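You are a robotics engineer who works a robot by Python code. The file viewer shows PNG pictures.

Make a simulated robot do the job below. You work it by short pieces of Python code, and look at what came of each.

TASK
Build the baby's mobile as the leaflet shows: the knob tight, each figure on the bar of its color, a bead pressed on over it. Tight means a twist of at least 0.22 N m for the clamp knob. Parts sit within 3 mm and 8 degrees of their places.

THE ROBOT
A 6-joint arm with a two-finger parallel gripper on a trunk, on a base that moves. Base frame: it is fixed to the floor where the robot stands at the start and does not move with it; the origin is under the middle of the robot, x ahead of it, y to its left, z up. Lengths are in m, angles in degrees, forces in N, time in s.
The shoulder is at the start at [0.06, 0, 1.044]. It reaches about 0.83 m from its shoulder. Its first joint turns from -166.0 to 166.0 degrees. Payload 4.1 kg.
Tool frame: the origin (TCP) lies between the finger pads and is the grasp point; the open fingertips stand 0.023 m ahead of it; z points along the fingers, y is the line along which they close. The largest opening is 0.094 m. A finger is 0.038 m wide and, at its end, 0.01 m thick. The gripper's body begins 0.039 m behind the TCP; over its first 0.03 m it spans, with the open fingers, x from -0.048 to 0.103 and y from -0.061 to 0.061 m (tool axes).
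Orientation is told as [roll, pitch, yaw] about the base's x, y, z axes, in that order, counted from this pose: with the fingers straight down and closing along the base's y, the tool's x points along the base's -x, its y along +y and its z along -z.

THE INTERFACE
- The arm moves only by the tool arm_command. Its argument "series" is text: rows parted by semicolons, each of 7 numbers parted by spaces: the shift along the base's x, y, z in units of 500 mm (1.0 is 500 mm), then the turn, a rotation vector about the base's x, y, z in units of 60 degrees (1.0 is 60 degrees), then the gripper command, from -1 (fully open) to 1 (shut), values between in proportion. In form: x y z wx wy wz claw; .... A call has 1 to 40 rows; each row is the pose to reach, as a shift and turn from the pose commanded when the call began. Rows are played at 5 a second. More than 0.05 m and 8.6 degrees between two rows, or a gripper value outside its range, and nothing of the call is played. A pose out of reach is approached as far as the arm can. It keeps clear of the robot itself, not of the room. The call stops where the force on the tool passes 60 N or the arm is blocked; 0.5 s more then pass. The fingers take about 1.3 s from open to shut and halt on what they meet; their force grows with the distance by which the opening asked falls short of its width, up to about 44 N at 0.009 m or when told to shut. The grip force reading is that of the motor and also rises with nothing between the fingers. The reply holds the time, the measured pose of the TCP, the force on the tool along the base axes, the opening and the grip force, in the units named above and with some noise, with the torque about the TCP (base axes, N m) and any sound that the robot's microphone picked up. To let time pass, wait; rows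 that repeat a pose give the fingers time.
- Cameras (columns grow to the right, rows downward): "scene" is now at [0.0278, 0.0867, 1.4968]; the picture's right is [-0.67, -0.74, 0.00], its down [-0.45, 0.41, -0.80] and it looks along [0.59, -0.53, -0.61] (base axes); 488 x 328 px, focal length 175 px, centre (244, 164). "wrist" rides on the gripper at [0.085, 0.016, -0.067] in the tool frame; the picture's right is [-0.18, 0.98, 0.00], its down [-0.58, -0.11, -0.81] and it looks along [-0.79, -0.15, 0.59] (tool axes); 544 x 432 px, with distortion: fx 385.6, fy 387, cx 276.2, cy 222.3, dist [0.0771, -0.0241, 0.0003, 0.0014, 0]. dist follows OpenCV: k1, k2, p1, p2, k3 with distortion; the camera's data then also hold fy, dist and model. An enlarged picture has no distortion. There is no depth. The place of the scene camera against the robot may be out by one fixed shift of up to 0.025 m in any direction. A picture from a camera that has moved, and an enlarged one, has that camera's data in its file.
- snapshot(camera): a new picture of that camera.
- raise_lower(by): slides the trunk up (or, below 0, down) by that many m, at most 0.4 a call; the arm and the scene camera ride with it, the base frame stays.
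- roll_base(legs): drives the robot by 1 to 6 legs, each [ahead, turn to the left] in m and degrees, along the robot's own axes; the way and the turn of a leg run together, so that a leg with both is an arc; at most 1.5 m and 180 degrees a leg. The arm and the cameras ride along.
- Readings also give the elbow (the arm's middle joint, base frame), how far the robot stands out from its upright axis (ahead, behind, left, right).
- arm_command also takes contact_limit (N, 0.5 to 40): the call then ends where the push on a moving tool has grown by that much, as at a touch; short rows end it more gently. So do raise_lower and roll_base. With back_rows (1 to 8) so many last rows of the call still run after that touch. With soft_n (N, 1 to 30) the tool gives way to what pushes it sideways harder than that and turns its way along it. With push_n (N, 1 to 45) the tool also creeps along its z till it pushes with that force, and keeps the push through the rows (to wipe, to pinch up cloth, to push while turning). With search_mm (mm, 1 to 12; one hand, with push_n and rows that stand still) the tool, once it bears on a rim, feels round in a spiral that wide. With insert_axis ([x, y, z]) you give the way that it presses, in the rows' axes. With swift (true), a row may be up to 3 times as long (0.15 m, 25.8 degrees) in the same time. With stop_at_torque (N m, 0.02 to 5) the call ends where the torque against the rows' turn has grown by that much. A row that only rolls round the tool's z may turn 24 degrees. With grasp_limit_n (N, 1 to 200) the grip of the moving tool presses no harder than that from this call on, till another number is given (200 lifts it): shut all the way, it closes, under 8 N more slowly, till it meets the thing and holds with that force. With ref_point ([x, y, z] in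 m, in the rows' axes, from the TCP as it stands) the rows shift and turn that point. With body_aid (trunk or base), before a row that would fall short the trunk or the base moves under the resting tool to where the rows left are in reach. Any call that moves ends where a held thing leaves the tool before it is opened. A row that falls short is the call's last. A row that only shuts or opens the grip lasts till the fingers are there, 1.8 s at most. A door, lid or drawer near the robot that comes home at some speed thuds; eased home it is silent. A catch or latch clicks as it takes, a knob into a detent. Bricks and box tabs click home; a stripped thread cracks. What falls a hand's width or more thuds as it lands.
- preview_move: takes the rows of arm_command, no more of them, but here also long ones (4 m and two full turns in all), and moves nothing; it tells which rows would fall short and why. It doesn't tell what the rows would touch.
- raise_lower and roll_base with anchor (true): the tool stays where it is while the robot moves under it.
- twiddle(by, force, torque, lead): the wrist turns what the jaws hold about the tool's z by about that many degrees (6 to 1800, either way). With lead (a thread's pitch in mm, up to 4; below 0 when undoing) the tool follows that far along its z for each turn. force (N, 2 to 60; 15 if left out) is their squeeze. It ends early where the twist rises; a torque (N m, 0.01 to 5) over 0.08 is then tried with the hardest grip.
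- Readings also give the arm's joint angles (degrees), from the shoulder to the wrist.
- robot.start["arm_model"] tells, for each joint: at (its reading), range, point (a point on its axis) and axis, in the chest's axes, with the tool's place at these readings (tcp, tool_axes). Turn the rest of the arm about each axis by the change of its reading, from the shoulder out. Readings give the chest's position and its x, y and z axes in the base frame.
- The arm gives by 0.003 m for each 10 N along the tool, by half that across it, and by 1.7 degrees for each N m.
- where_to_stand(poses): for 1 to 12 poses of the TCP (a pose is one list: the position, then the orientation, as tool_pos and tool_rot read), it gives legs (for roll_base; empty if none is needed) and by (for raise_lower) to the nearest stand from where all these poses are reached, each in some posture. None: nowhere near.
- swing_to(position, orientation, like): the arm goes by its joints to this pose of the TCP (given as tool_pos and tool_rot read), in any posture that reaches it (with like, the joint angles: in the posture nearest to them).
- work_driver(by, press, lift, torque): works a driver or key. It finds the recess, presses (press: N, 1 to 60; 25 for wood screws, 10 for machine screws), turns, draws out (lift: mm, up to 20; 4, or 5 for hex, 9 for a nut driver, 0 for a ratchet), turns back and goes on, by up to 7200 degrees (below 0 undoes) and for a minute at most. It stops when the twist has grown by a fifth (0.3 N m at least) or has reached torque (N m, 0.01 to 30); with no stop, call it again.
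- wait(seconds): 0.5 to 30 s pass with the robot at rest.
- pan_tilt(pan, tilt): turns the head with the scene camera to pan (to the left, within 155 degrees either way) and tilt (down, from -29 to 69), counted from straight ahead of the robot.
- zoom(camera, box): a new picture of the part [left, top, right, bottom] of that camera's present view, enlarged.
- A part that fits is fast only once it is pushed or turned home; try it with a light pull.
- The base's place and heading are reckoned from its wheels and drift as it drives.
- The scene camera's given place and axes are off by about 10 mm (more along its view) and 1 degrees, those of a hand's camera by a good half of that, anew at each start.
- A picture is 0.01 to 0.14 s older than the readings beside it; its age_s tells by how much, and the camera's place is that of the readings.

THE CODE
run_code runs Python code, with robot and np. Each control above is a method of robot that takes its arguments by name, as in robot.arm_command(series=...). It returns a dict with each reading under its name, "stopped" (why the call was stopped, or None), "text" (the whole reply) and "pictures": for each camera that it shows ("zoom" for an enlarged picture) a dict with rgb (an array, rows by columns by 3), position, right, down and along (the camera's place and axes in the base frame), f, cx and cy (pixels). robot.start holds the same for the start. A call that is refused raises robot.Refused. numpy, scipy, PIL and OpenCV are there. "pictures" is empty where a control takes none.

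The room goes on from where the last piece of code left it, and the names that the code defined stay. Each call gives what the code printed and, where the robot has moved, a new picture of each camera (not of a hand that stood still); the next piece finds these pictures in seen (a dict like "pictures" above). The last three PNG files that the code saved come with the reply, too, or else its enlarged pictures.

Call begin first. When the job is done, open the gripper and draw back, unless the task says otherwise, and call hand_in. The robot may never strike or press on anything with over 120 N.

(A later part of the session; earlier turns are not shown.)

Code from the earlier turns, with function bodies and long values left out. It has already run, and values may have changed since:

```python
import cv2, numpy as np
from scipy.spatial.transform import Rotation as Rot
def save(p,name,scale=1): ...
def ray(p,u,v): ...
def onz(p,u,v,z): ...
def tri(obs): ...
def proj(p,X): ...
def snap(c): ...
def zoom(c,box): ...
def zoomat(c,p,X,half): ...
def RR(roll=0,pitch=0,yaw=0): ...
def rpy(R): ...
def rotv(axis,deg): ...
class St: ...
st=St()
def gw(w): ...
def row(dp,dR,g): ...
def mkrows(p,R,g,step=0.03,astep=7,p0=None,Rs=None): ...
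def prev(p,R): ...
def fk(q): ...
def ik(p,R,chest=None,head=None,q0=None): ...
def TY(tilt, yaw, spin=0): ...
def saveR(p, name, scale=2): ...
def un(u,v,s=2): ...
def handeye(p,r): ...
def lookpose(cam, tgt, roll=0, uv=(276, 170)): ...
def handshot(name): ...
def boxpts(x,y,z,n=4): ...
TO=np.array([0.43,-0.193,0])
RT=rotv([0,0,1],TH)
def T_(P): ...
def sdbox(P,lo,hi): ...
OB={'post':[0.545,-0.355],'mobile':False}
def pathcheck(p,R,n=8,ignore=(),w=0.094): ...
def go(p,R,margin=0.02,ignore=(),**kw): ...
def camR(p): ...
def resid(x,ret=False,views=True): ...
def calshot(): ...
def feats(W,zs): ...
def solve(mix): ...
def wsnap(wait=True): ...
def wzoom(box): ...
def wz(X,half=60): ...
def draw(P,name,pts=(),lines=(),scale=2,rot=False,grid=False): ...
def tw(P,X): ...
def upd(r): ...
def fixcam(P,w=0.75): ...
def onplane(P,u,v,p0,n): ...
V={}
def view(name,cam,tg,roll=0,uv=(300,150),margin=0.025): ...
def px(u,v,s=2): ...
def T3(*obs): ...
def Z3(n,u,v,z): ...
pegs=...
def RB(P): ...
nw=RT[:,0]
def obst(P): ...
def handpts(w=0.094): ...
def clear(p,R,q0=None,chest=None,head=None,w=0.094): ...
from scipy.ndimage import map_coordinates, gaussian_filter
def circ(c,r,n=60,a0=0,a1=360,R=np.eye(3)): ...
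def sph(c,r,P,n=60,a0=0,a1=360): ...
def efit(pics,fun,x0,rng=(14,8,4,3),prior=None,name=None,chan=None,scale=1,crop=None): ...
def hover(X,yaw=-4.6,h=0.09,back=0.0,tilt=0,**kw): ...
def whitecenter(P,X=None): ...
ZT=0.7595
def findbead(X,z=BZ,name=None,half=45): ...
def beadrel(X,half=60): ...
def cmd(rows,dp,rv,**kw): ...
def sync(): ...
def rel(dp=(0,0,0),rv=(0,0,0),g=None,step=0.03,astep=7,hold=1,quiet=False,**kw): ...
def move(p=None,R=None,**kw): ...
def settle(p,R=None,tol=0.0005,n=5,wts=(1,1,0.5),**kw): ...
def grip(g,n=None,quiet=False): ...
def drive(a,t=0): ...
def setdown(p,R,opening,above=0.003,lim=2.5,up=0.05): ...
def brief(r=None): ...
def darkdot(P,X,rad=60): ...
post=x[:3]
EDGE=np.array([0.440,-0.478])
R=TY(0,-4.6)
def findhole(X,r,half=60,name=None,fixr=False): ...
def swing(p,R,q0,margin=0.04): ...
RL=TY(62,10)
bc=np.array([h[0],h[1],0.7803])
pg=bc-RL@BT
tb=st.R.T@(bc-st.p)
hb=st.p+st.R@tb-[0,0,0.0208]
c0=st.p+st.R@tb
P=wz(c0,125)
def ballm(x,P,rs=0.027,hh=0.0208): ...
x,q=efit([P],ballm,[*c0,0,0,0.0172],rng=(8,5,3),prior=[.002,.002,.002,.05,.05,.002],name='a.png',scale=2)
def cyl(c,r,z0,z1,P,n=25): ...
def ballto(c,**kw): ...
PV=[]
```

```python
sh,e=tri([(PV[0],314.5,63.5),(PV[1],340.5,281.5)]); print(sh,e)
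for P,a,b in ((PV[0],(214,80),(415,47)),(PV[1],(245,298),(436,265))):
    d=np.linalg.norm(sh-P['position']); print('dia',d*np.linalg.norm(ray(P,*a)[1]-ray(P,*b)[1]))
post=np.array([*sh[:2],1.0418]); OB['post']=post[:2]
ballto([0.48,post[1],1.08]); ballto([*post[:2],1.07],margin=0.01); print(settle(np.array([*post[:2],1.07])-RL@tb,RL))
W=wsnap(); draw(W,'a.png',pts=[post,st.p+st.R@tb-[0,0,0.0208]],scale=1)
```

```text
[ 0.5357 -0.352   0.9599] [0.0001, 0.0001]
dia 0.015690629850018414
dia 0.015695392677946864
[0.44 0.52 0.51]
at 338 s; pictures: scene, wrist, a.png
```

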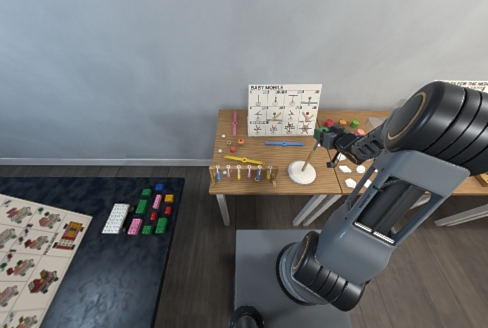

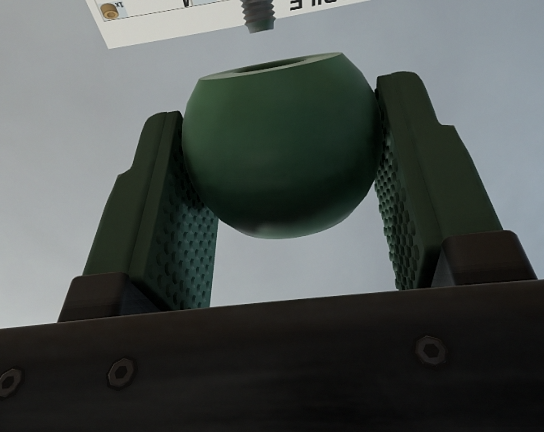

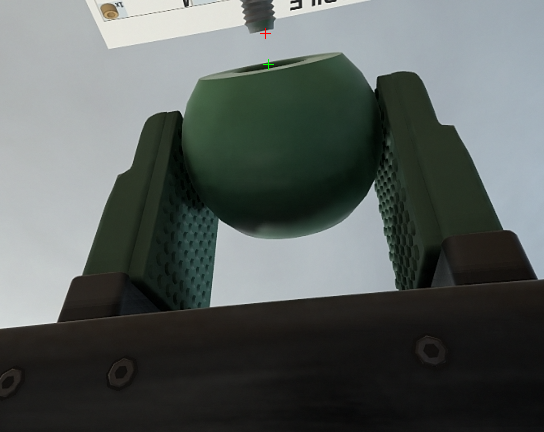

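```python
o,d=ray(W,261.5,32); t=o+d*np.linalg.norm(post-o); print(t-post); pp=t[:2]
def ballmove(z,xy,**kw): return move(np.array([*xy,z])-RL@tb,RL,**kw)
ballmove(1.03,pp,step=0.003,contact_limit=4)
if not st.r['stopped']: ballmove(0.986,(pp+post[:2])/2,step=0.004,contact_limit=4)
W=wsnap(); P=wz([*post[:2],0.96],70); draw(P,'a.png',pts=[[*post[:2],0.9599],st.p+st.R@tb-[0,0,0.0208]],scale=1)
```

```text
[ 0.     -0.0008 -0.0003]
p [ 0.5277 -0.355   1.0435] rpy [0.0, -61.8, 9.9] F [-0.1, -0.2, -0.2] T [0.0, 0.0, 0.01] w 0.0508 g 19.5 J [31.5, 29.6, 0.0, 123.9, -61.2, -45.5, 26.4] 
p [ 0.5272 -0.3545  0.9999] rpy [0.0, -61.8, 9.8] F [0.2, 1.2, 0.1] T [-0.02, -0.02, 0.05] w 0.0508 g 19.9 J [31.5, 36.9, 0.0, 122.7, -56.2, -48.8, 19.2]
at 345 s; pictures: scene, wrist, a.png
```

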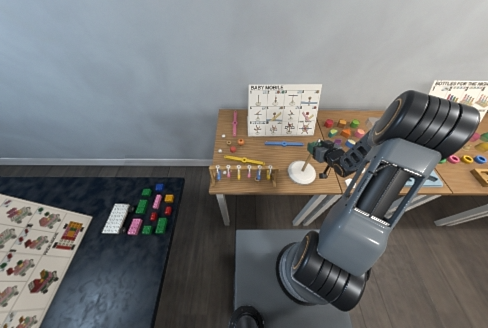

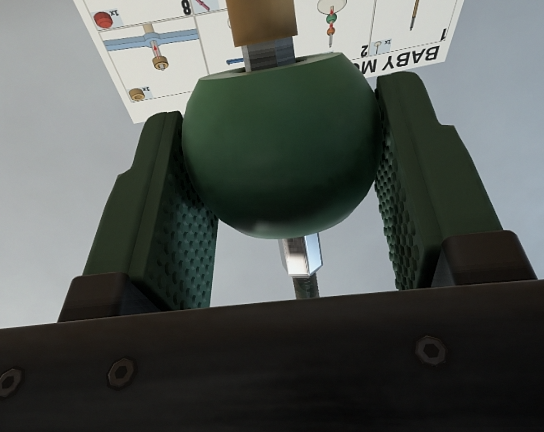

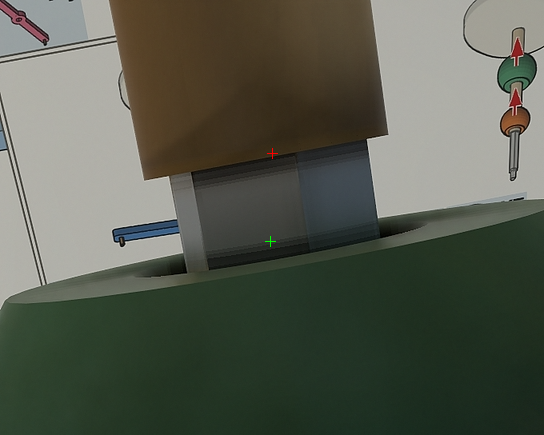

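```python
r=rel([0,0,-0.014],step=0.001,contact_limit=3)
if not r['stopped']:
    r=rel([0,0,-0.06],step=0.004,contact_limit=3)
if not r['stopped']:
    zc=(st.p+st.R@tb)[2]; r=rel([0,0,0.83-zc],step=0.004,contact_limit=3)
print(st.p+st.R@tb, clear(st.p,st.R,w=0.05)[2])
```

```text
p [ 0.5265 -0.354   0.9856] rpy [0.1, -61.6, 9.8] F [0.1, -0.1, -0.6] T [-0.02, -0.01, 0.02] w 0.0508 g 18.7 J [31.5, 39.3, 0.0, 122.2, -55.0, -49.7, 17.2] 
p [ 0.5271 -0.3536  0.925 ] rpy [0.1, -61.6, 9.9] F [-0.2, 0.0, -0.4] T [0.0, -0.01, -0.01] w 0.0508 g 19.0 J [31.4, 50.1, 0.0, 118.1, -50.7, -53.8, 10.4] 
p [ 0.5272 -0.3541  0.8443] rpy [0.0, -61.7, 9.9] F [0.2, 0.4, -1.4] T [-0.01, 0.0, 0.02] w 0.0508 g 18.7 J [31.4, 64.7, 0.0, 109.6, -47.5, -57.8, 4.8] 
[ 0.5359 -0.3526  0.8303] {'table': 0.016, 'wall': 0.536, 'board': 0.266, 'plate': 0.268, 'gusset': 0.261, 'post': 0.013, 'foot': 0.021, 'rack': 0.095}
at 356 s; pictures: scene, wrist
```

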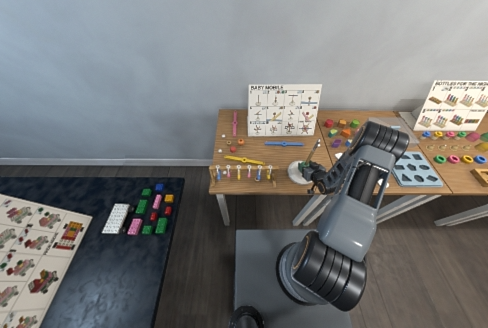

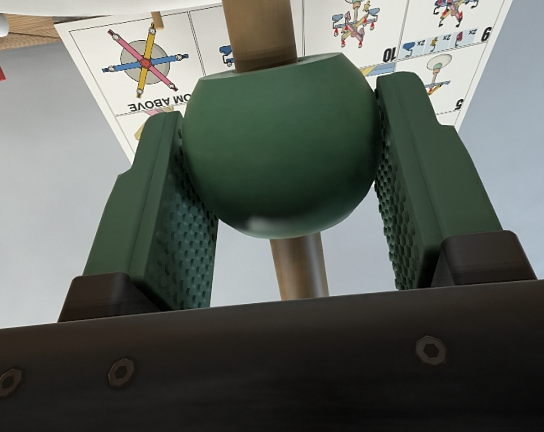

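```python
rel([0,0,-0.007],step=0.002,contact_limit=3,quiet=True)
rel(g=gw(0.075),hold=4)
a10=rotv([0,0,1],10)[:,0]
rel(-a10*0.07+[0,0,0.05],quiet=True,step=0.015)
go([0.38,-0.50,0.98],RL,quiet=True)
swing(np.array([0.38,-0.50,1.0]),R,[40,30,0,110,0,35,-40])
S=snap('scene'); draw(zoomat('scene',S,[*post[:2],0.85],35),'a.png',scale=1)
go([0.42,-0.45,1.14],R,quiet=True); go([0.55,-0.1,1.12],R,quiet=True); drive(0.17)
go([0.775-0.01,-0.033,0.86],R,quiet=True,g=gw(0.06),hold=3)
ho,r_,q=findhole([0.7751,-0.0331,0.7922],0.0087,name='b.png'); print(ho,r_,q)
```

```text
p [ 0.5268 -0.3547  0.8381] rpy [0.0, -61.7, 9.9] F [0.1, 0.1, -0.9] T [-0.02, 0.02, -0.03] w 0.0751 g 0.1 J [31.5, 65.8, 0.0, 108.8, -47.5, -58.0, 4.6] 
   >> mean force: [0.13, 0.02, 0.04]
p [ 0.3795 -0.5007  0.9999] rpy [0.2, -0.2, -4.7] F [0.0, 0.1, 0.7] T [-0.02, 0.01, -0.01] w 0.0751 g 0.1 J [43.5, 32.5, 0.0, 105.4, 0.1, 42.0, -42.7] 
drive None 372.1 [0.1782, -0.1771, -3.8] [0.1786, -0.1753, 1.1593] -3.66
[ 0.7748 -0.0338  0.7922] 0.01 0.65
at 375 s; pictures: scene, wrist, a.png, b.png
```

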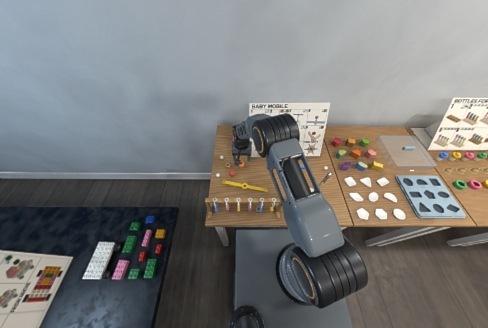

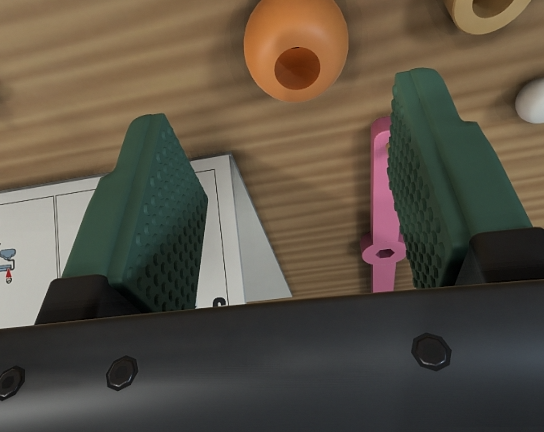

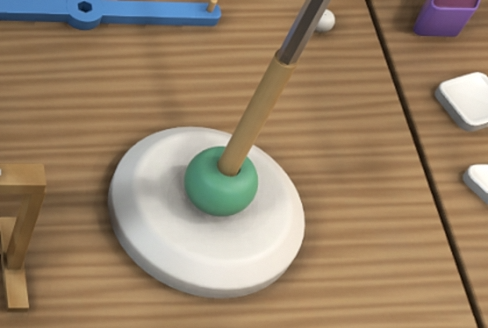

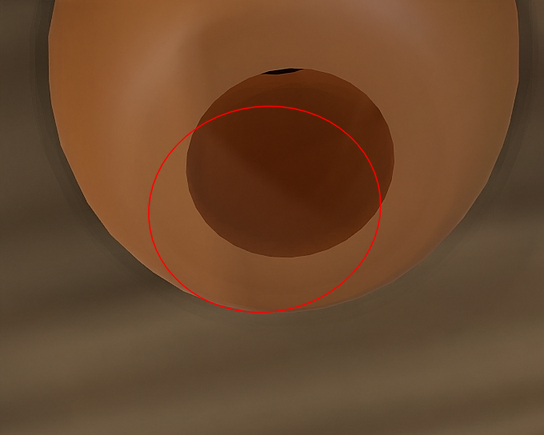

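```python
def coarse(P,fun,x0,span=0.01,sig=2.5,chan=None):
    a=P['rgb'].astype(float); a=chan(a) if chan else np.log(a+20)
    gx=np.stack([gaussian_filter(a[...,k],sig,order=(0,1)) for k in range(a.shape[2])],-1); gy=np.stack([gaussian_filter(a[...,k],sig,order=(1,0)) for k in range(a.shape[2])],-1)
    x0=np.array(x0,float); Cs=fun(x0,P); D=np.linalg.norm(Cs[0].mean(0)-P['position']); stp=max(D/P['f']*3,span/40)
    ns=[]
    for C in Cs:
        t=np.gradient(proj(P,C),axis=0); t/=np.linalg.norm(t,axis=1)[:,None]+1e-9; ns.append(np.c_[-t[:,1],t[:,0]])
    n=np.vstack(ns); C=np.vstack(Cs); best=(-1,0,0); H,Wd=a.shape[:2]
    for dx in np.arange(-span,span+1e-9,stp):
        dys=np.arange(-span,span+1e-9,stp)
        uv=proj(P,(C[None]+np.c_[np.full(len(dys),dx),dys,0*dys][:,None]).reshape(-1,3)).round().astype(int).reshape(len(dys),-1,2)
        ok=(uv[...,0]>=0)&(uv[...,1]>=0)&(uv[...,0]<Wd)&(uv[...,1]<H); u=uv[...,0].clip(0,Wd-1);v=uv[...,1].clip(0,H-1)
        g=np.linalg.norm(gx[v,u]*n[None,:,:1]+gy[v,u]*n[None,:,1:],axis=2); s=(np.sqrt(g)*ok).mean(1); k=s.argmax()
        if s[k]>best[0]: best=(s[k],dx,dys[k])
    x=x0.copy(); x[0]+=best[1]; x[1]+=best[2]; return x
def findhole(X,r,half=60,name=None,span=0.01,r2=None):
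    wsnap(); P=wz(X,half); z=X[2]
    f=lambda x,P:[circ([x[0],x[1],z],x[2])]+([circ([x[0],x[1],z],r2)] if r2 else [])
    x,q=efit([P],f,coarse(P,f,[X[0],X[1],r],span),rng=(8,4,3),prior=[1,1,1e-3],name=name)
    return np.array([x[0],x[1],z]),round(float(x[2]),5),q
ho,r_,q=findhole([0.7751,-0.0331,0.7922],0.0087); print(ho,r_,q)
assert q>0.9
oc=np.array([*ho[:2],0.7759])
move(oc+[0,0,0.05],R,quiet=True); move(oc+[0,0,0.012],R,quiet=True,step=0.01); print(settle(oc+[0,0,0.012],R))
grip(1,12); rel([0,0,0.08],quiet=True)
go([0.68,-0.2,1.13],R,quiet=True); drive(-0.165)
go([0.50,-0.47,1.13],R,quiet=True); go([*EDGE,0.86],R,quiet=True,margin=0.015)
W=wsnap(); draw(W,'a.png',lines=[np.array([[0,-0.35,ZT],[0,-0.1,ZT]])@RT.T+TO,circ([*post[:2],0.77],0.075)],scale=1)
```

```text
[ 0.771  -0.0307  0.7922] 0.00875 1.0
[-0.45 -0.13 -0.09]
p [ 0.7716 -0.0307  0.7875] rpy [0.1, 0.1, -4.5] F [0.1, 0.1, -0.1] T [0.01, 0.02, 0.0] w 0.0394 g 10.5 J [-19.2, 75.7, 0.0, 64.8, 0.1, 39.4, 20.0] 
   >> mean force: [0.06, -0.03, -0.02]
drive None 386.6 [0.0188, -0.1681, -3.5] [0.0157, -0.1657, 1.1585] -3.65
at 392 s; pictures: scene, wrist, a.png
```

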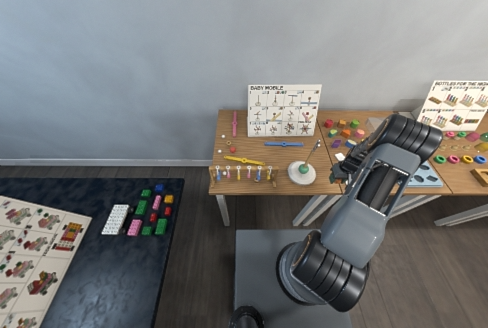

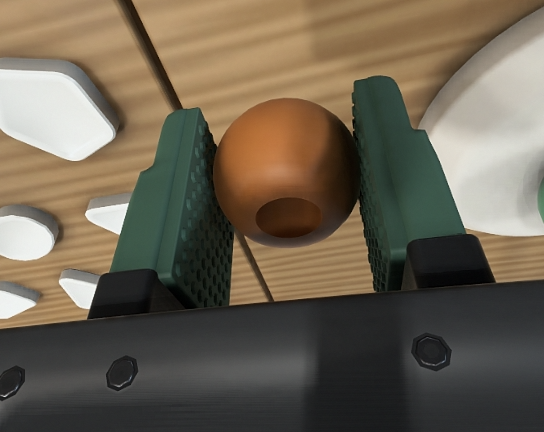

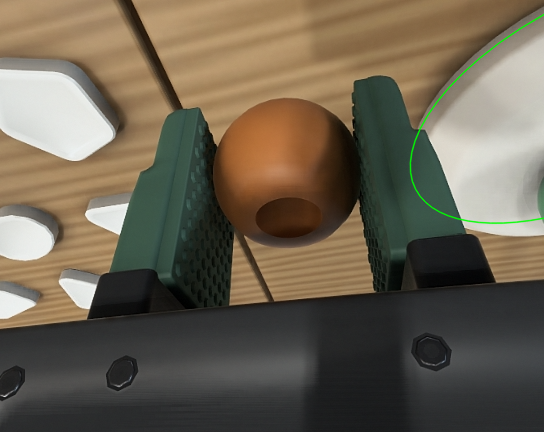

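```python
TO=np.array([0.43-0.0045,-0.193+0.002,0]); E2=np.array([0.429,-0.476])
setdown([*E2,0.7875],R,0.06,up=0.07)
h,r_,q=findhole([*E2,0.7922],0.0087); print(h,r_,q); assert q>0.9
go([0.36,-0.52,1.0],R,quiet=True)
swing(np.array([0.38,-0.50,0.98]),RL,[55,45,0,115,-80,-57,22])
bc=np.array([h[0],h[1],0.7759]); pg=bc-RL@[0.009,0,0.014]; print(clear(pg,RL,w=0.06)[2])
go(pg-0.05*a10+[0,0,0.03],RL,quiet=True,margin=0.012)
move(pg+[0,0,0.01],RL,quiet=True,step=0.005,contact_limit=4); move(pg,RL,step=0.003,contact_limit=4); print(settle(pg,RL))
grip(1,15); tb=st.R.T@(bc-st.p); print(tb)
rel([0,0,0.06],quiet=True)
ballto([0.45,-0.45,0.98]); 
PV=[]
for dy in (-0.05,0.04):
    ballto([0.48,post[1]+dy,0.985]); wsnap(); PV.append(wz([*post[:2],0.955],60))
save(np.hstack([draw(P,None,pts=[[*post[:2],0.9599]],scale=1) for P in PV]),'a.png')
```

```text
p [ 0.4286 -0.4754  0.787 ] rpy [0.0, 0.0, -4.5] F [-0.9, 0.4, 0.8] T [-0.02, 0.04, -0.03] w 0.0394 g 10.5 J [37.3, 65.2, 0.0, 91.0, 0.1, 23.8, -36.4] STOP stopped in row 10: the force on the tool changed by as much as was asked; the commanded po
down at [ 0.4286 -0.4754  0.787 ] expected [ 0.429  -0.476   0.7875] F [-0.9, 0.4, 0.8] True
[ 0.4273 -0.4753  0.7922] 0.00873 1.0
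p [ 0.3795 -0.5002  0.9803] rpy [-0.1, -62.0, 10.0] F [0.1, 0.9, -0.1] T [-0.01, 0.0, 0.01] w 0.0593 g 0.1 J [63.6, 42.2, 0.0, 117.4, -88.7, -59.5, 23.3] 
{'table': 0.003, 'wall': 0.627, 'board': 0.354, 'plate': 0.356, 'gusset': 0.337, 'post': 0.115, 'foot': 0.047, 'rack': 0.227}
p [ 0.4191 -0.477   0.7905] rpy [-0.1, -62.0, 10.0] F [-0.3, 0.6, -0.4] T [0.02, 0.01, -0.01] w 0.0593 g 0.0 J [56.8, 75.1, 0.0, 98.4, -73.9, -60.0, 7.0] 
[ 0.24  0.26 -0.1 ]
p [ 0.4184 -0.477   0.7899] rpy [-0.1, -62.0, 10.1] F [-0.7, 0.9, 0.6] T [0.03, 0.01, 0.01] w 0.041 g 12.2 J [56.9, 75.2, 0.0, 98.4, -73.9, -60.0, 7.0] 
   >> mean force: [-0.03, 0.22, 0.2]
[0.0081 0.0002 0.0146]
at 417 s; pictures: scene, wrist, a.png
```

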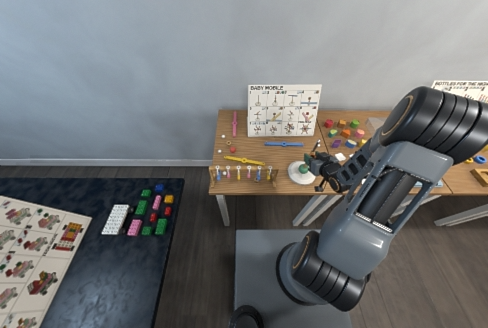

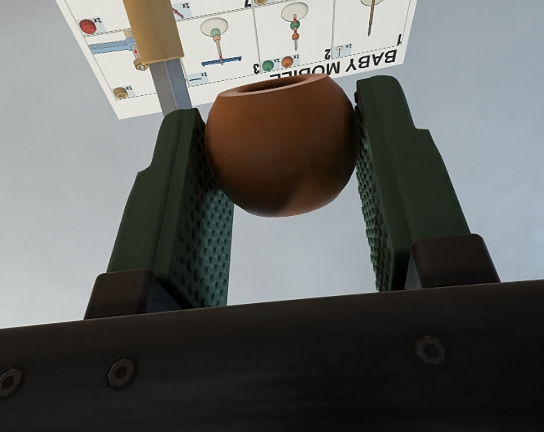

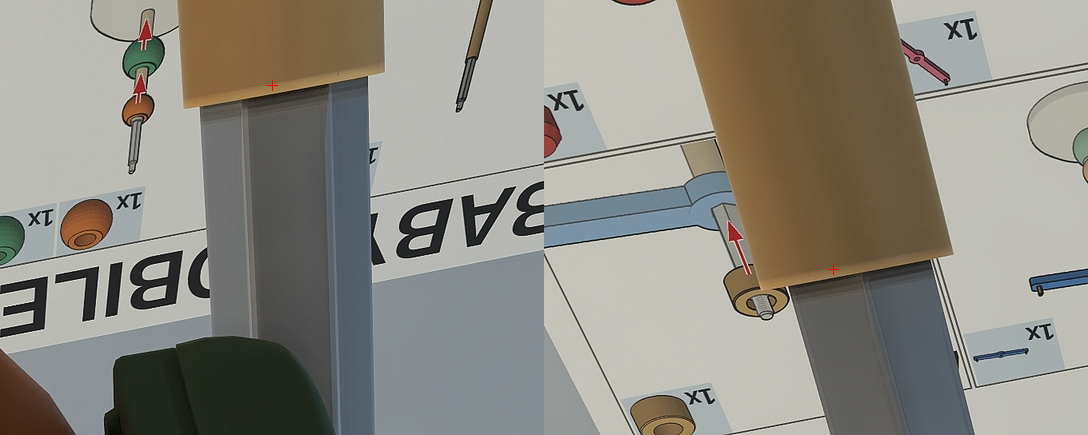

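```python
sh,e=tri([(PV[0],284.5,90.5),(PV[1],(761+953)/2-544,272.5)]); print(sh,e)
post=np.array([*sh[:2],1.0418]); OB['post']=post[:2]; pp=post[:2]+[0,-0.0005]
ballto([0.48,post[1],1.08]); ballto([*pp,1.066],margin=0.008); print(settle(np.array([*pp,1.066])-RL@tb,RL))
W=wsnap(); draw(wz(post,80),'a.png',pts=[post,st.p+st.R@tb-[0,0,0.0164]],scale=1)
r=ballmove(1.03,pp,step=0.003,contact_limit=4,quiet=True)
if not r['stopped']: r=ballmove(0.981,pp,step=0.004,contact_limit=4,quiet=True)
if not r['stopped']: r=rel([0,0,-0.014],step=0.001,contact_limit=3)
if not r['stopped']:
    zc=(st.p+st.R@tb)[2]; r=rel([0,0,0.848-zc],step=0.004,contact_limit=3)
print(st.p+st.R@tb)
```

```text
[ 0.5372 -0.3504  0.9605] [0.0, 0.0]
[ 0.17 -0.34  0.1 ]
p [ 0.5283 -0.3538  0.9901] rpy [0.1, -62.1, 10.0] F [0.5, -0.2, 1.2] T [0.04, -0.02, 0.02] w 0.041 g 12.1 J [31.7, 38.7, 0.0, 122.5, -55.2, -50.0, 17.3] STOP stopped in row 7: the force on the tool changed by as much as was asked; the commanded pos
[ 0.5372 -0.3521  0.9761]
at 429 s; pictures: scene, wrist, a.png
```

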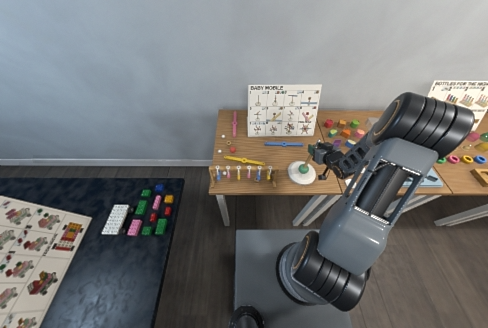

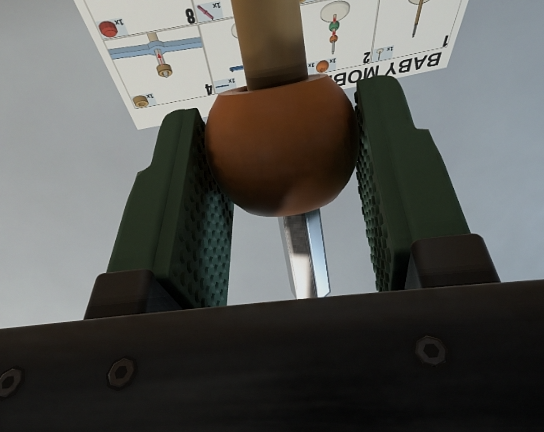

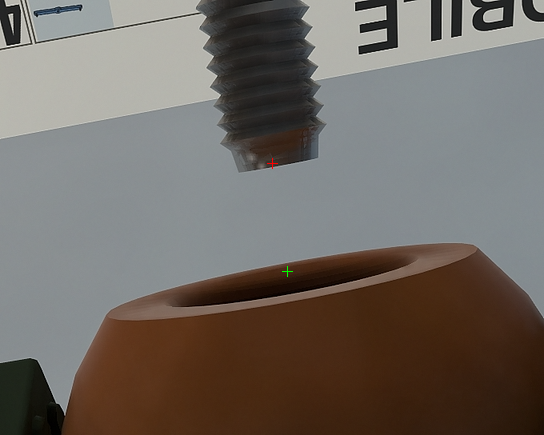

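```python
rel([0,0,0.003],quiet=True); pp=post[:2].copy()
print(settle(np.array([*pp,0.9785])-RL@tb,RL,tol=0.0004))
r=rel([0,0,-0.012],step=0.001,contact_limit=3)
if not r['stopped']:
    zc=(st.p+st.R@tb)[2]; r=rel([0,0,0.848-zc],step=0.004,contact_limit=3)
print(st.p+st.R@tb)
```

```text
[-1.19 -1.4  -0.38]
p [ 0.5283 -0.351   0.9894] rpy [-0.2, -62.0, 10.1] F [1.4, 0.0, 1.3] T [-0.03, -0.02, -0.09] w 0.041 g 11.8 J [31.3, 38.7, 0.0, 122.8, -54.5, -50.0, 16.9] STOP stopped in row 7: the force on the tool changed by as much as was asked; the commanded pos
[ 0.5372 -0.3493  0.9754]
at 434 s; pictures: scene, wrist
```

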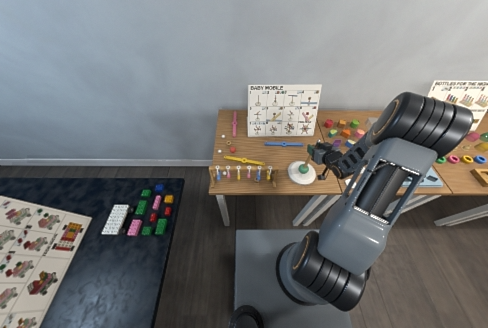

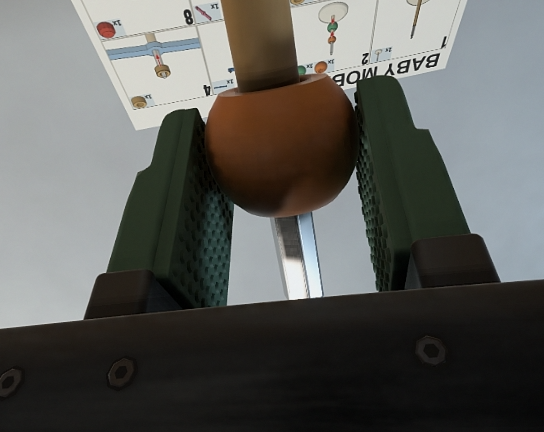

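```python
for k in range(6):
    b=st.p+st.R@tb; d=np.r_[pp-b[:2],0]
    rel(d*0.8+[0,0,0.0008],quiet=True); b=st.p+st.R@tb; print('off',((b[:2]-pp)*1000).round(2),b[2].round(4),st.r['contact_force'])
    if np.linalg.norm(b[:2]-pp)<0.0007:
        r=rel([0,0,-0.008],step=0.001,contact_limit=3,quiet=True)
        if not r['stopped']: break
print(st.p+st.R@tb)
if not r['stopped']:
    zc=(st.p+st.R@tb)[2]; r=rel([0,0,0.848-zc],step=0.004,contact_limit=3)
print(st.p+st.R@tb)
```

```text
off [0.02 0.97] 0.9757 [-0.3, 0.4, 0.0]
off [0.03 0.8 ] 0.9757 [-0.5, 0.4, -1.0]
off [-0.47 -1.  ] 0.9768 [0.6, 0.5, -0.7]
off [-0.24 -0.15] 0.9767 [-0.9, 0.6, -0.6]
p [ 0.5295 -0.3522  0.9888] rpy [0.1, -62.0, 9.9] F [0.1, -0.4, -0.5] T [0.02, 0.03, -0.02] w 0.041 g 12.5 J [31.4, 38.9, 0.0, 122.4, -54.8, -49.9, 17.2] STOP stopped in row 6: the force on the tool changed by as much as was asked; the commanded pos
off [-0.09 -0.83] 0.9765 [0.2, 0.5, 0.8]
off [ 0.1  -1.03] 0.9778 [-0.3, 0.3, 0.3]
[ 0.5373 -0.3514  0.9778]
[ 0.5373 -0.3514  0.9778]
at 439 s; pictures: scene, wrist
```

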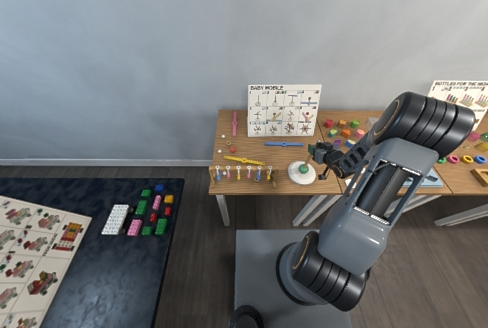

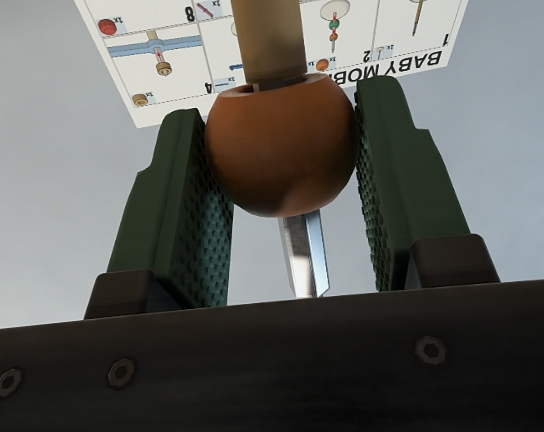

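```python
def wiggle(pc,rad=0.0012,turns=2,n=24,**kw):
    d0=np.array(pc)-st.c; rows=[]
    for i in range(n):
        t=(i+1)/n; rr=rad*min(1,2.5*t,4*(1-t)); a=2*np.pi*turns*t
        rows.append(row(d0*[1,1,min(1,(i+1)/3)]+[rr*np.cos(a),rr*np.sin(a),0],np.zeros(3),st.grip))
    rows+=[rows[-1]]*2
    c=st.c+d0; r=upd(robot.arm_command(series='; '.join(rows),**kw)); st.c=st.p.copy() if r['stopped'] else c; return r
r=wiggle(np.array([*pp,0.9742])-RL@tb); brief(); print(st.p+st.R@tb)
r=rel([0,0,-0.006],step=0.001,contact_limit=3)
print(st.p+st.R@tb); wsnap(); draw(wz([*pp,0.96],70),'a.png',scale=1,pts=[[*pp,0.9605],st.p+st.R@tb-[0,0,0.0164]])
```

```text
p [ 0.528  -0.3516  0.9878] rpy [0.0, -62.0, 10.0] F [-0.7, 0.6, -0.2] T [0.02, -0.01, 0.0] w 0.041 g 12.4 J [31.4, 38.9, 0.0, 122.7, -54.6, -50.0, 16.9] 
   >> mean force: [0.12, -0.58, 0.1]
[ 0.537  -0.3498  0.9738]
p [ 0.5279 -0.3511  0.9813] rpy [0.0, -62.0, 10.0] F [0.3, 0.5, -0.4] T [0.0, 0.01, 0.06] w 0.041 g 11.5 J [31.4, 40.0, 0.0, 122.5, -54.1, -50.6, 16.0] 
[ 0.5368 -0.3494  0.9673]
at 446 s; pictures: scene, wrist, a.png
```

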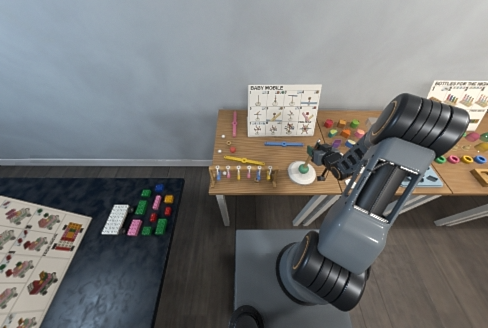

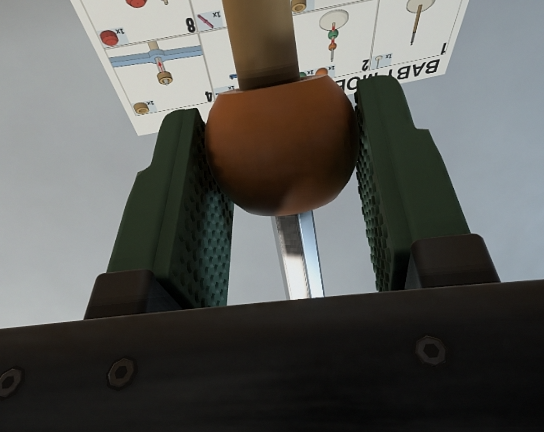

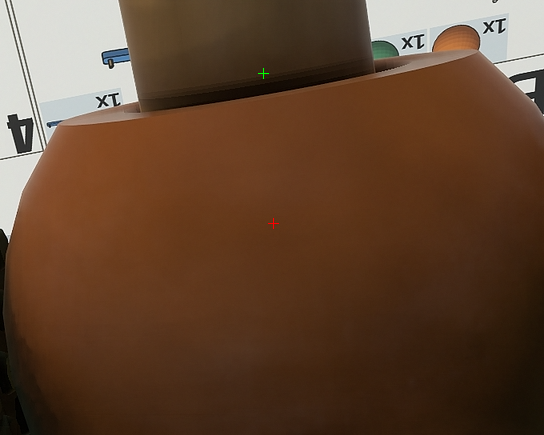

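```python
r=ballmove(0.848,pp,step=0.004,contact_limit=3)
if not r['stopped']: r=rel([0,0,-0.012],step=0.001,contact_limit=3)
print(st.p+st.R@tb)
if (st.p+st.R@tb)[2]<0.85:
    rel(g=gw(0.065),hold=4,quiet=True)
    rel(-a10*0.07+[0,0,0.04],quiet=True,step=0.015)
    go([0.38,-0.50,0.98],RL,quiet=True)
    swing(np.array([0.38,-0.50,1.0]),R,[40,30,0,110,0,35,-40])
    S=snap('scene'); draw(zoomat('scene',S,[*post[:2],0.85],35),'a.png',scale=1)
```

```text
p [ 0.5288 -0.3524  0.8784] rpy [0.0, -62.0, 10.0] F [-0.6, 0.5, -0.9] T [0.02, -0.03, -0.01] w 0.041 g 12.5 J [31.5, 58.6, 0.0, 113.8, -48.5, -56.8, 6.4] STOP stopped in row 28: the force on the tool changed by as much as was asked; the commanded po
[ 0.5377 -0.3507  0.8644]
at 452 s; pictures: scene, wrist
```

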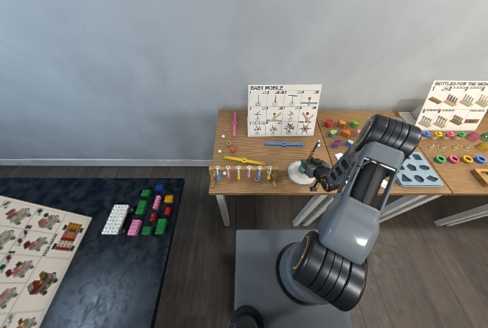

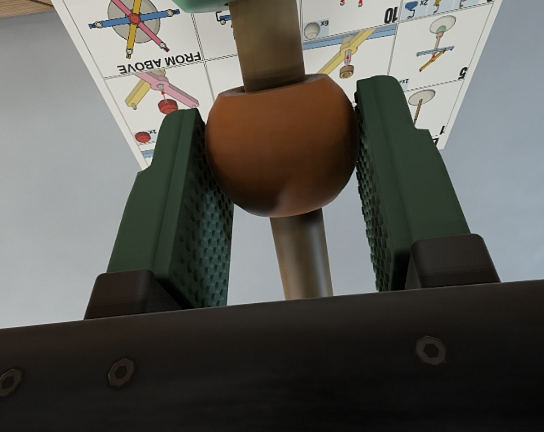

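```python
r=ballmove(0.846,pp,step=0.002,contact_limit=4)
if not r['stopped']: r=rel([0,0,-0.010],step=0.001,contact_limit=4)
print(st.p+st.R@tb)
rel(g=gw(0.065),hold=4,quiet=True)
rel(-a10*0.07+[0,0,0.04],quiet=True,step=0.015)
go([0.38,-0.50,0.98],RL,quiet=True)
swing(np.array([0.38,-0.50,1.0]),R,[40,30,0,110,0,35,-40])
S=snap('scene'); draw(zoomat('scene',S,[*post[:2],0.85],35),'a.png',scale=1)
```

```text
p [ 0.5277 -0.3524  0.8595] rpy [0.1, -61.7, 10.0] F [-0.2, 1.1, 2.3] T [0.02, -0.01, 0.03] w 0.041 g 11.8 J [31.5, 61.9, 0.0, 111.8, -47.8, -57.4, 5.3] 
p [ 0.5276 -0.3523  0.8595] rpy [0.2, -61.6, 9.9] F [0.7, 0.0, 0.6] T [0.01, -0.02, -0.03] w 0.041 g 11.3 J [31.5, 61.8, 0.0, 111.9, -47.9, -57.3, 5.5] STOP stopped in row 4: the force on the tool changed by as much as was asked; the commanded pos
[ 0.5364 -0.3505  0.8454]
p [ 0.379  -0.4996  0.9995] rpy [-0.2, -0.2, -4.6] F [0.2, 0.1, 1.1] T [-0.01, -0.01, -0.03] w 0.065 g 0.0 J [43.8, 32.2, 0.0, 106.1, 0.1, 41.6, -42.9]
at 464 s; pictures: scene, wrist, a.png
```

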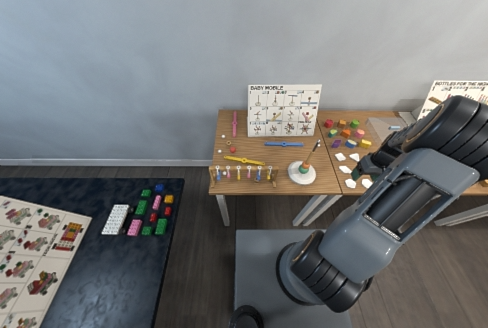

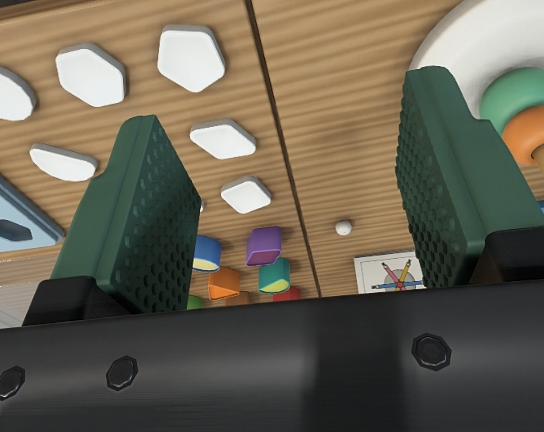

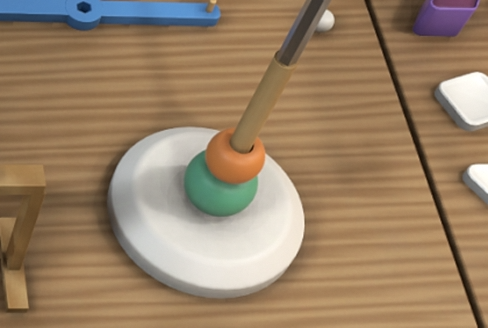

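```python
go([0.36,-0.35,1.0],R,quiet=True)
view('f1',[0.33,-0.24,0.88],[0.51,-0.11,0.79],0,uv=(300,160)); draw(V['f1'],'a.png')
view('f2',[0.34,-0.03,0.89],[0.51,-0.11,0.79],0,uv=(300,160)); draw(V['f2'],'b.png'); brief()
```

```text
Traceback (most recent call last):
  File "code74", line 3, in <module>
    view('f1',[0.33,-0.24,0.88],[0.51,-0.11,0.79],0,uv=(300,160)); draw(V['f1'],'a.png')
    ~~~~^^^^^^^^^^^^^^^^^^^^^^^^^^^^^^^^^^^^^^^^^^^^^^^^^^^^^^^^^
  File "code31", line 4, in view
    p,R=lookpose(cam,tg,roll,uv); go(p,R,quiet=True,margin=margin); V[name]=wsnap(); return V[name]
                                  ~~^^^^^^^^^^^^^^^^^^^^^^^^^^^^^^
  File "code23", line 45, in go
    if min(m.values())<margin or E>0.004: raise Exception('path: %s ik %s q %s'%(m,E,q))
                                          ^^^^^^^^^^^^^^^^^^^^^^^^^^^^^^^^^^^^^^^^^^^^^^
Exception: path: {'table': 0.065, 'wall': 0.638, 'board': 0.363, 'plate': 0.364, 'gusset': 0.35, 'post': 0.106, 'foot': 0.09, 'rack': -0.003} ik 0.0097 q [   8.    45.6    0.   131.1  119.6   20.5 -172. ]
at 465 s; pictures: scene, wrist
```

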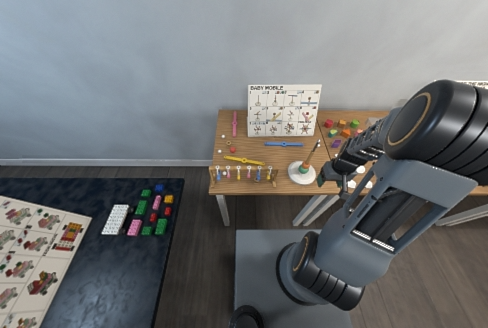

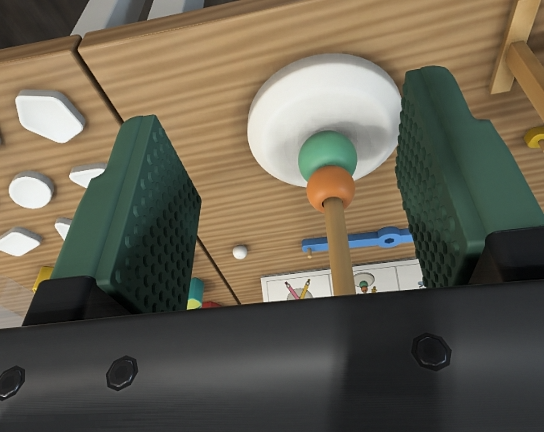

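```python
go([0.385,-0.22,0.86],TY(0,40),quiet=True); V['f1']=wsnap(); V['f1z']=wz([0.51,-0.11,0.81],90); draw(V['f1z'],'a.png')
go([0.385,-0.08,0.85],TY(0,-5),quiet=True); V['f2']=wsnap(); V['f2z']=wz([0.51,-0.11,0.81],110); draw(V['f2z'],'b.png'); brief()
```

```text
p [ 0.3877 -0.0799  0.8501] rpy [0.0, 0.1, -4.9] F [0.0, -0.7, 0.0] T [0.0, -0.02, -0.01] w 0.065 g 0.0 J [-19.6, 44.5, 0.0, 127.9, 0.7, 7.6, 20.2] 
   >> mean force: [0.15, 0.08, -0.03]
at 470 s; pictures: scene, wrist, a.png, b.png
```

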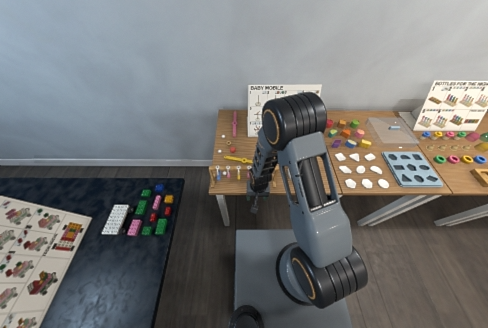

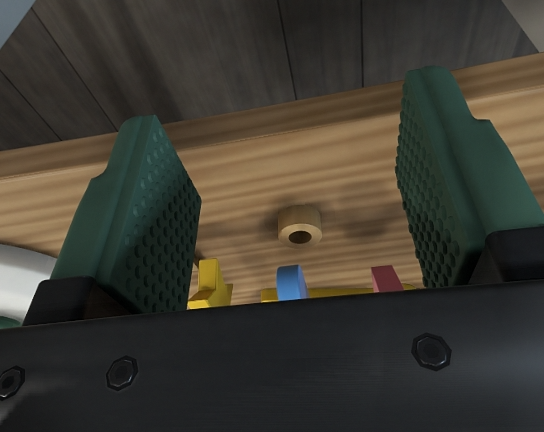

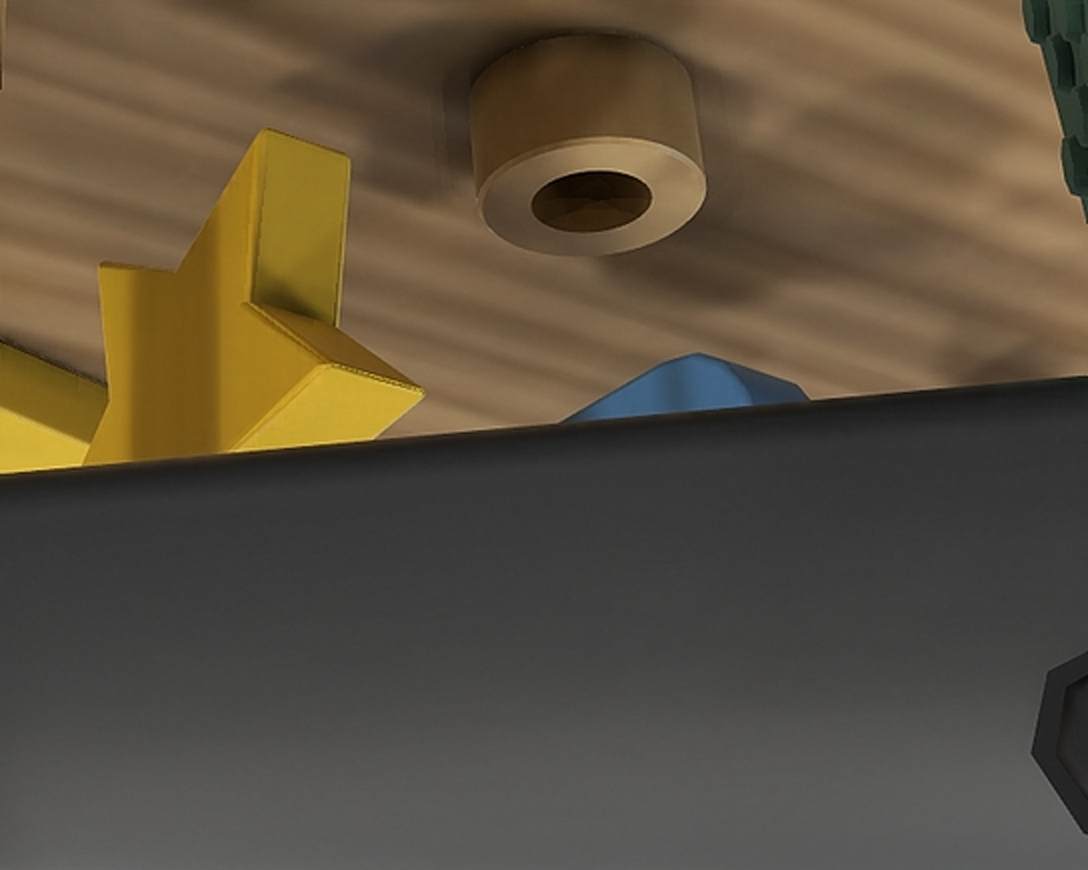

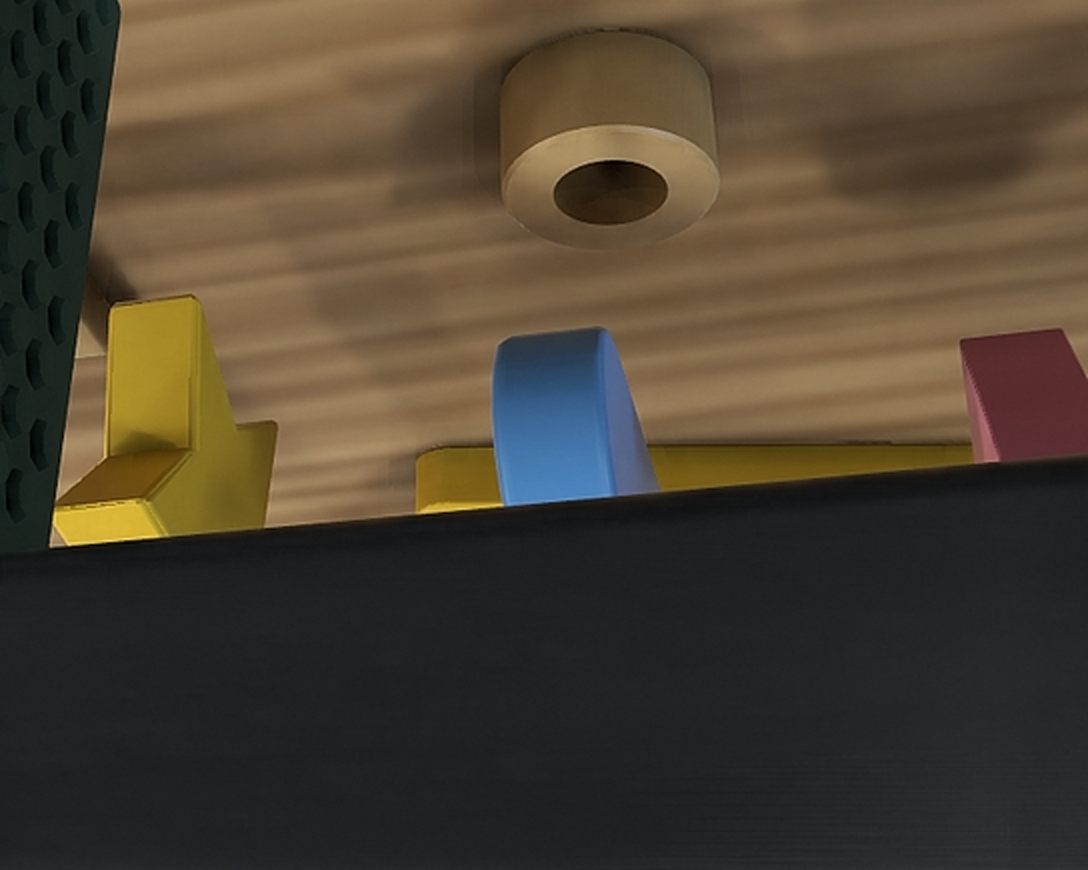

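```python
c,e=T3(('f1z',592,202),('f2z',611,192)); print(c,e)
x,q=efit([V['f1z'],V['f2z']],lambda x,P:[circ(x[:3],x[3]),circ(x[:3],x[4])],[*c,0.0073,0.0138],rng=(5,3,2)); print(x,q); sp2=x[:3]
print('star foot',T3(('f1z',264,129),('f2z',111,303)),T3(('f1z',350,155),('f2z',197,296)),'star arm',T3(('f1z',330,363),('f2z',55,507)))
# figure outlines from the side views taken earlier (old frame): cloud 1 lies in the plane through peg 1
n_=RT[:,1]; p1=pegs[0][0]
for nm,uv in (('front end',(706,727)),('bottom front',(690,761)),('bottom back',(560,761)),('back end',(541,725)),('top',(610,660))):
    X=onplane(V['d2'],*un(*uv),p1+n_*0.005,n_); print('cloud',nm,((X-p1)@RT[:,0]).round(4),X[2].round(4))
for nm,uv in (('ring L',(452,635)),('ring R',(595,627)),('wire top corner',(352,620)),('wire low corner',(345,368)),('wire low',(485,366))):
    X=onplane(V['r1z'],*px(*uv),p1,n_); print(nm,((X-p1)@RT[:,0]).round(4),X[2].round(4))
print(T_(sp2), T_(np.array([p[0] for p in pegs])+[-0.0035,0.003,0]))
```

```text
[ 0.5092 -0.1002  0.7766] [0.0, 0.0]
[ 0.5092 -0.1003  0.7765  0.0074  0.0139] 0.9
star foot (array([ 0.4894, -0.1587,  0.7949]), [0.0002, 0.0002]) (array([ 0.4902, -0.1479,  0.7948]), [0.0002, 0.0002]) star arm (array([ 0.4803, -0.1576,  0.8256]), [0.0, 0.0])
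cloud front end -0.0293 0.8206
cloud bottom front -0.0232 0.8073
cloud bottom back 0.0252 0.8072
cloud back end 0.0317 0.8215
cloud top 0.0051 0.8467
ring L -0.0085 0.8932
ring R 0.0097 0.8917
wire top corner -0.021 0.8912
wire low corner -0.02 0.8521
wire low -0.0011 0.8512
[[0.0762 0.0971 0.7765]] [[0.0748 0.2916 0.8982]
 [0.0746 0.2426 0.8979]
 [0.0757 0.1907 0.897 ]
 [0.0755 0.1406 0.897 ]
 [0.0754 0.0918 0.8969]
 [0.0753 0.0434 0.8984]]
at 470 s; pictures: none, as the robot has not moved
```

```python
_obst=obst
FIGS=[0.2916,0.2416,0.1916,0.1416,0.0916,0.0416]; OB['figs']=[True]*6
def obst(P):
    d=_obst(P); Q=T_(P); xr=0.0754
    r=[sdbox(Q,[xr-0.009,0.008,0.877],[xr+0.009,0.325,0.899])]
    for y in (0.0166,0.3166): r+=[sdbox(Q,[xr-0.009,y-0.007,ZT],[xr+0.009,y+0.007,0.88]),sdbox(Q,[xr-0.045,y-0.008,ZT],[xr+0.045,y+0.008,ZT+0.008])]
    d['rack']=np.min(r,0); r=[np.full(len(Q),9.)]
    for y,on in zip(FIGS,OB['figs']):
        if on: r+=[sdbox(Q,[xr-0.032,y-0.0055,0.795],[xr+0.032,y+0.0055,0.845]),sdbox(Q,[xr-0.023,y-0.002,0.845],[xr,y+0.002,0.894])]
    d['figs']=np.min(r,0); return d
def handpts(w=0.094):
    return np.vstack([boxpts((-.019,.019),(w/2,w/2+.013),(-.039,.023),6),boxpts((-.019,.019),(-w/2-.013,-w/2),(-.039,.023),6),
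      boxpts((-.032,.032),(-.054,.054),(-.1,-.039),12),boxpts((-.049,-.03),(-.022,.022),(-.085,-.039),6),boxpts((.034,.08),(0.0,.025),(-.1,-.07),4),boxpts((.074,.106),(0.0,.034),(-.095,-.052),6),boxpts((-.036,.036),(-.036,.036),(-.15,-.1),5)])
RS=TY(75,-4.6); ST=np.array([0.0125,0,0.017]); sc=np.array([*sp2[:2],0.7715]); ps=sc-RS@ST
print(ps,clear(ps,RS,q0=[-20,70,0,120,20,-90,0],w=0.035))
print(clear(ps-nw*0.1+[0,0,0.1],RS,q0=[-20,70,0,120,20,-90,0],w=0.035))
print(clear(np.array([0.429,-0.476,0.7715])-TY(75,10)@ST,TY(75,10),q0=[50,70,0,100,-70,-70,0],w=0.035))
print(clear(np.array([0.36,-0.3,0.86]),TY(75,0),q0=[30,70,0,120,-30,-90,0],w=0.035))
```

```text
[ 0.4961 -0.0992  0.788 ] (array([-22. ,  81.7,   0. , 113. ,  22.1, -88.6,   5.7]), 0.0, {'table': 0.004, 'wall': 0.593, 'board': 0.307, 'plate': 0.31, 'gusset': 0.276, 'post': 0.205, 'foot': 0.14, 'rack': 0.023, 'figs': 0.005})
(array([-34.8,  67. ,   0. , 140.9,  34.8, -97.9,  16. ]), 0.0, {'table': 0.106, 'wall': 0.693, 'board': 0.427, 'plate': 0.429, 'gusset': 0.412, 'post': 0.247, 'foot': 0.199, 'rack': 0.076, 'figs': 0.063})
(array([ 59.5,  82.3,   0. ,  92.6, -74.5, -73.6,   5.2]), 0.0, {'table': 0.004, 'wall': 0.635, 'board': 0.362, 'plate': 0.364, 'gusset': 0.335, 'post': 0.128, 'foot': 0.061, 'rack': 0.261, 'figs': 0.287})
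(array([ 45.5,  73. ,   0. , 136.7, -47.2, -95. , -22.1]), 0.0, {'table': 0.085, 'wall': 0.71, 'board': 0.443, 'plate': 0.445, 'gusset': 0.422, 'post': 0.143, 'foot': 0.099, 'rack': 0.133, 'figs': 0.142})
at 470 s; pictures: none, as the robot has not moved
```

```python
drive(-0.08)
go([0.40,-0.095,0.87],TY(0,-4.6),quiet=True,g=gw(0.036),hold=3)
h,r_,q=findhole(sp2,0.0074,r2=0.0139); print(h,r_,q, h-sp2); assert q>0.7
TO[:2]+= (h-sp2)[:2]; sp2=h
go([0.33,-0.12,0.92],TY(0,-4.6),quiet=True)
swing(np.array([0.37,-0.09,0.88]),RS,[-20,70,0,125,20,-90,0])
sc=np.array([*sp2[:2],0.7715]); ps=sc-RS@ST
go(ps-nw*0.075+[0,0,0.004],RS,quiet=True,margin=0.008)
W=wsnap(); draw(W,'a.png',pts=[sp2]); S=snap('scene'); draw(zoomat('scene',S,sp2,30),'b.png',scale=1)
```

```text
drive None 471.6 [-0.0648, -0.1615, -3.8] [-0.0645, -0.1609, 1.1593] -3.58
[ 0.5083 -0.0999  0.7765] 0.00735 0.64 [-0.0009  0.0004  0.    ]
Traceback (most recent call last):
  File "code78", line 4, in <module>
    h,r_,q=findhole(sp2,0.0074,r2=0.0139); print(h,r_,q, h-sp2); assert q>0.7
                                                                        ^^^^^
AssertionError
at 474 s; pictures: scene, wrist, 671_zoom.png
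```

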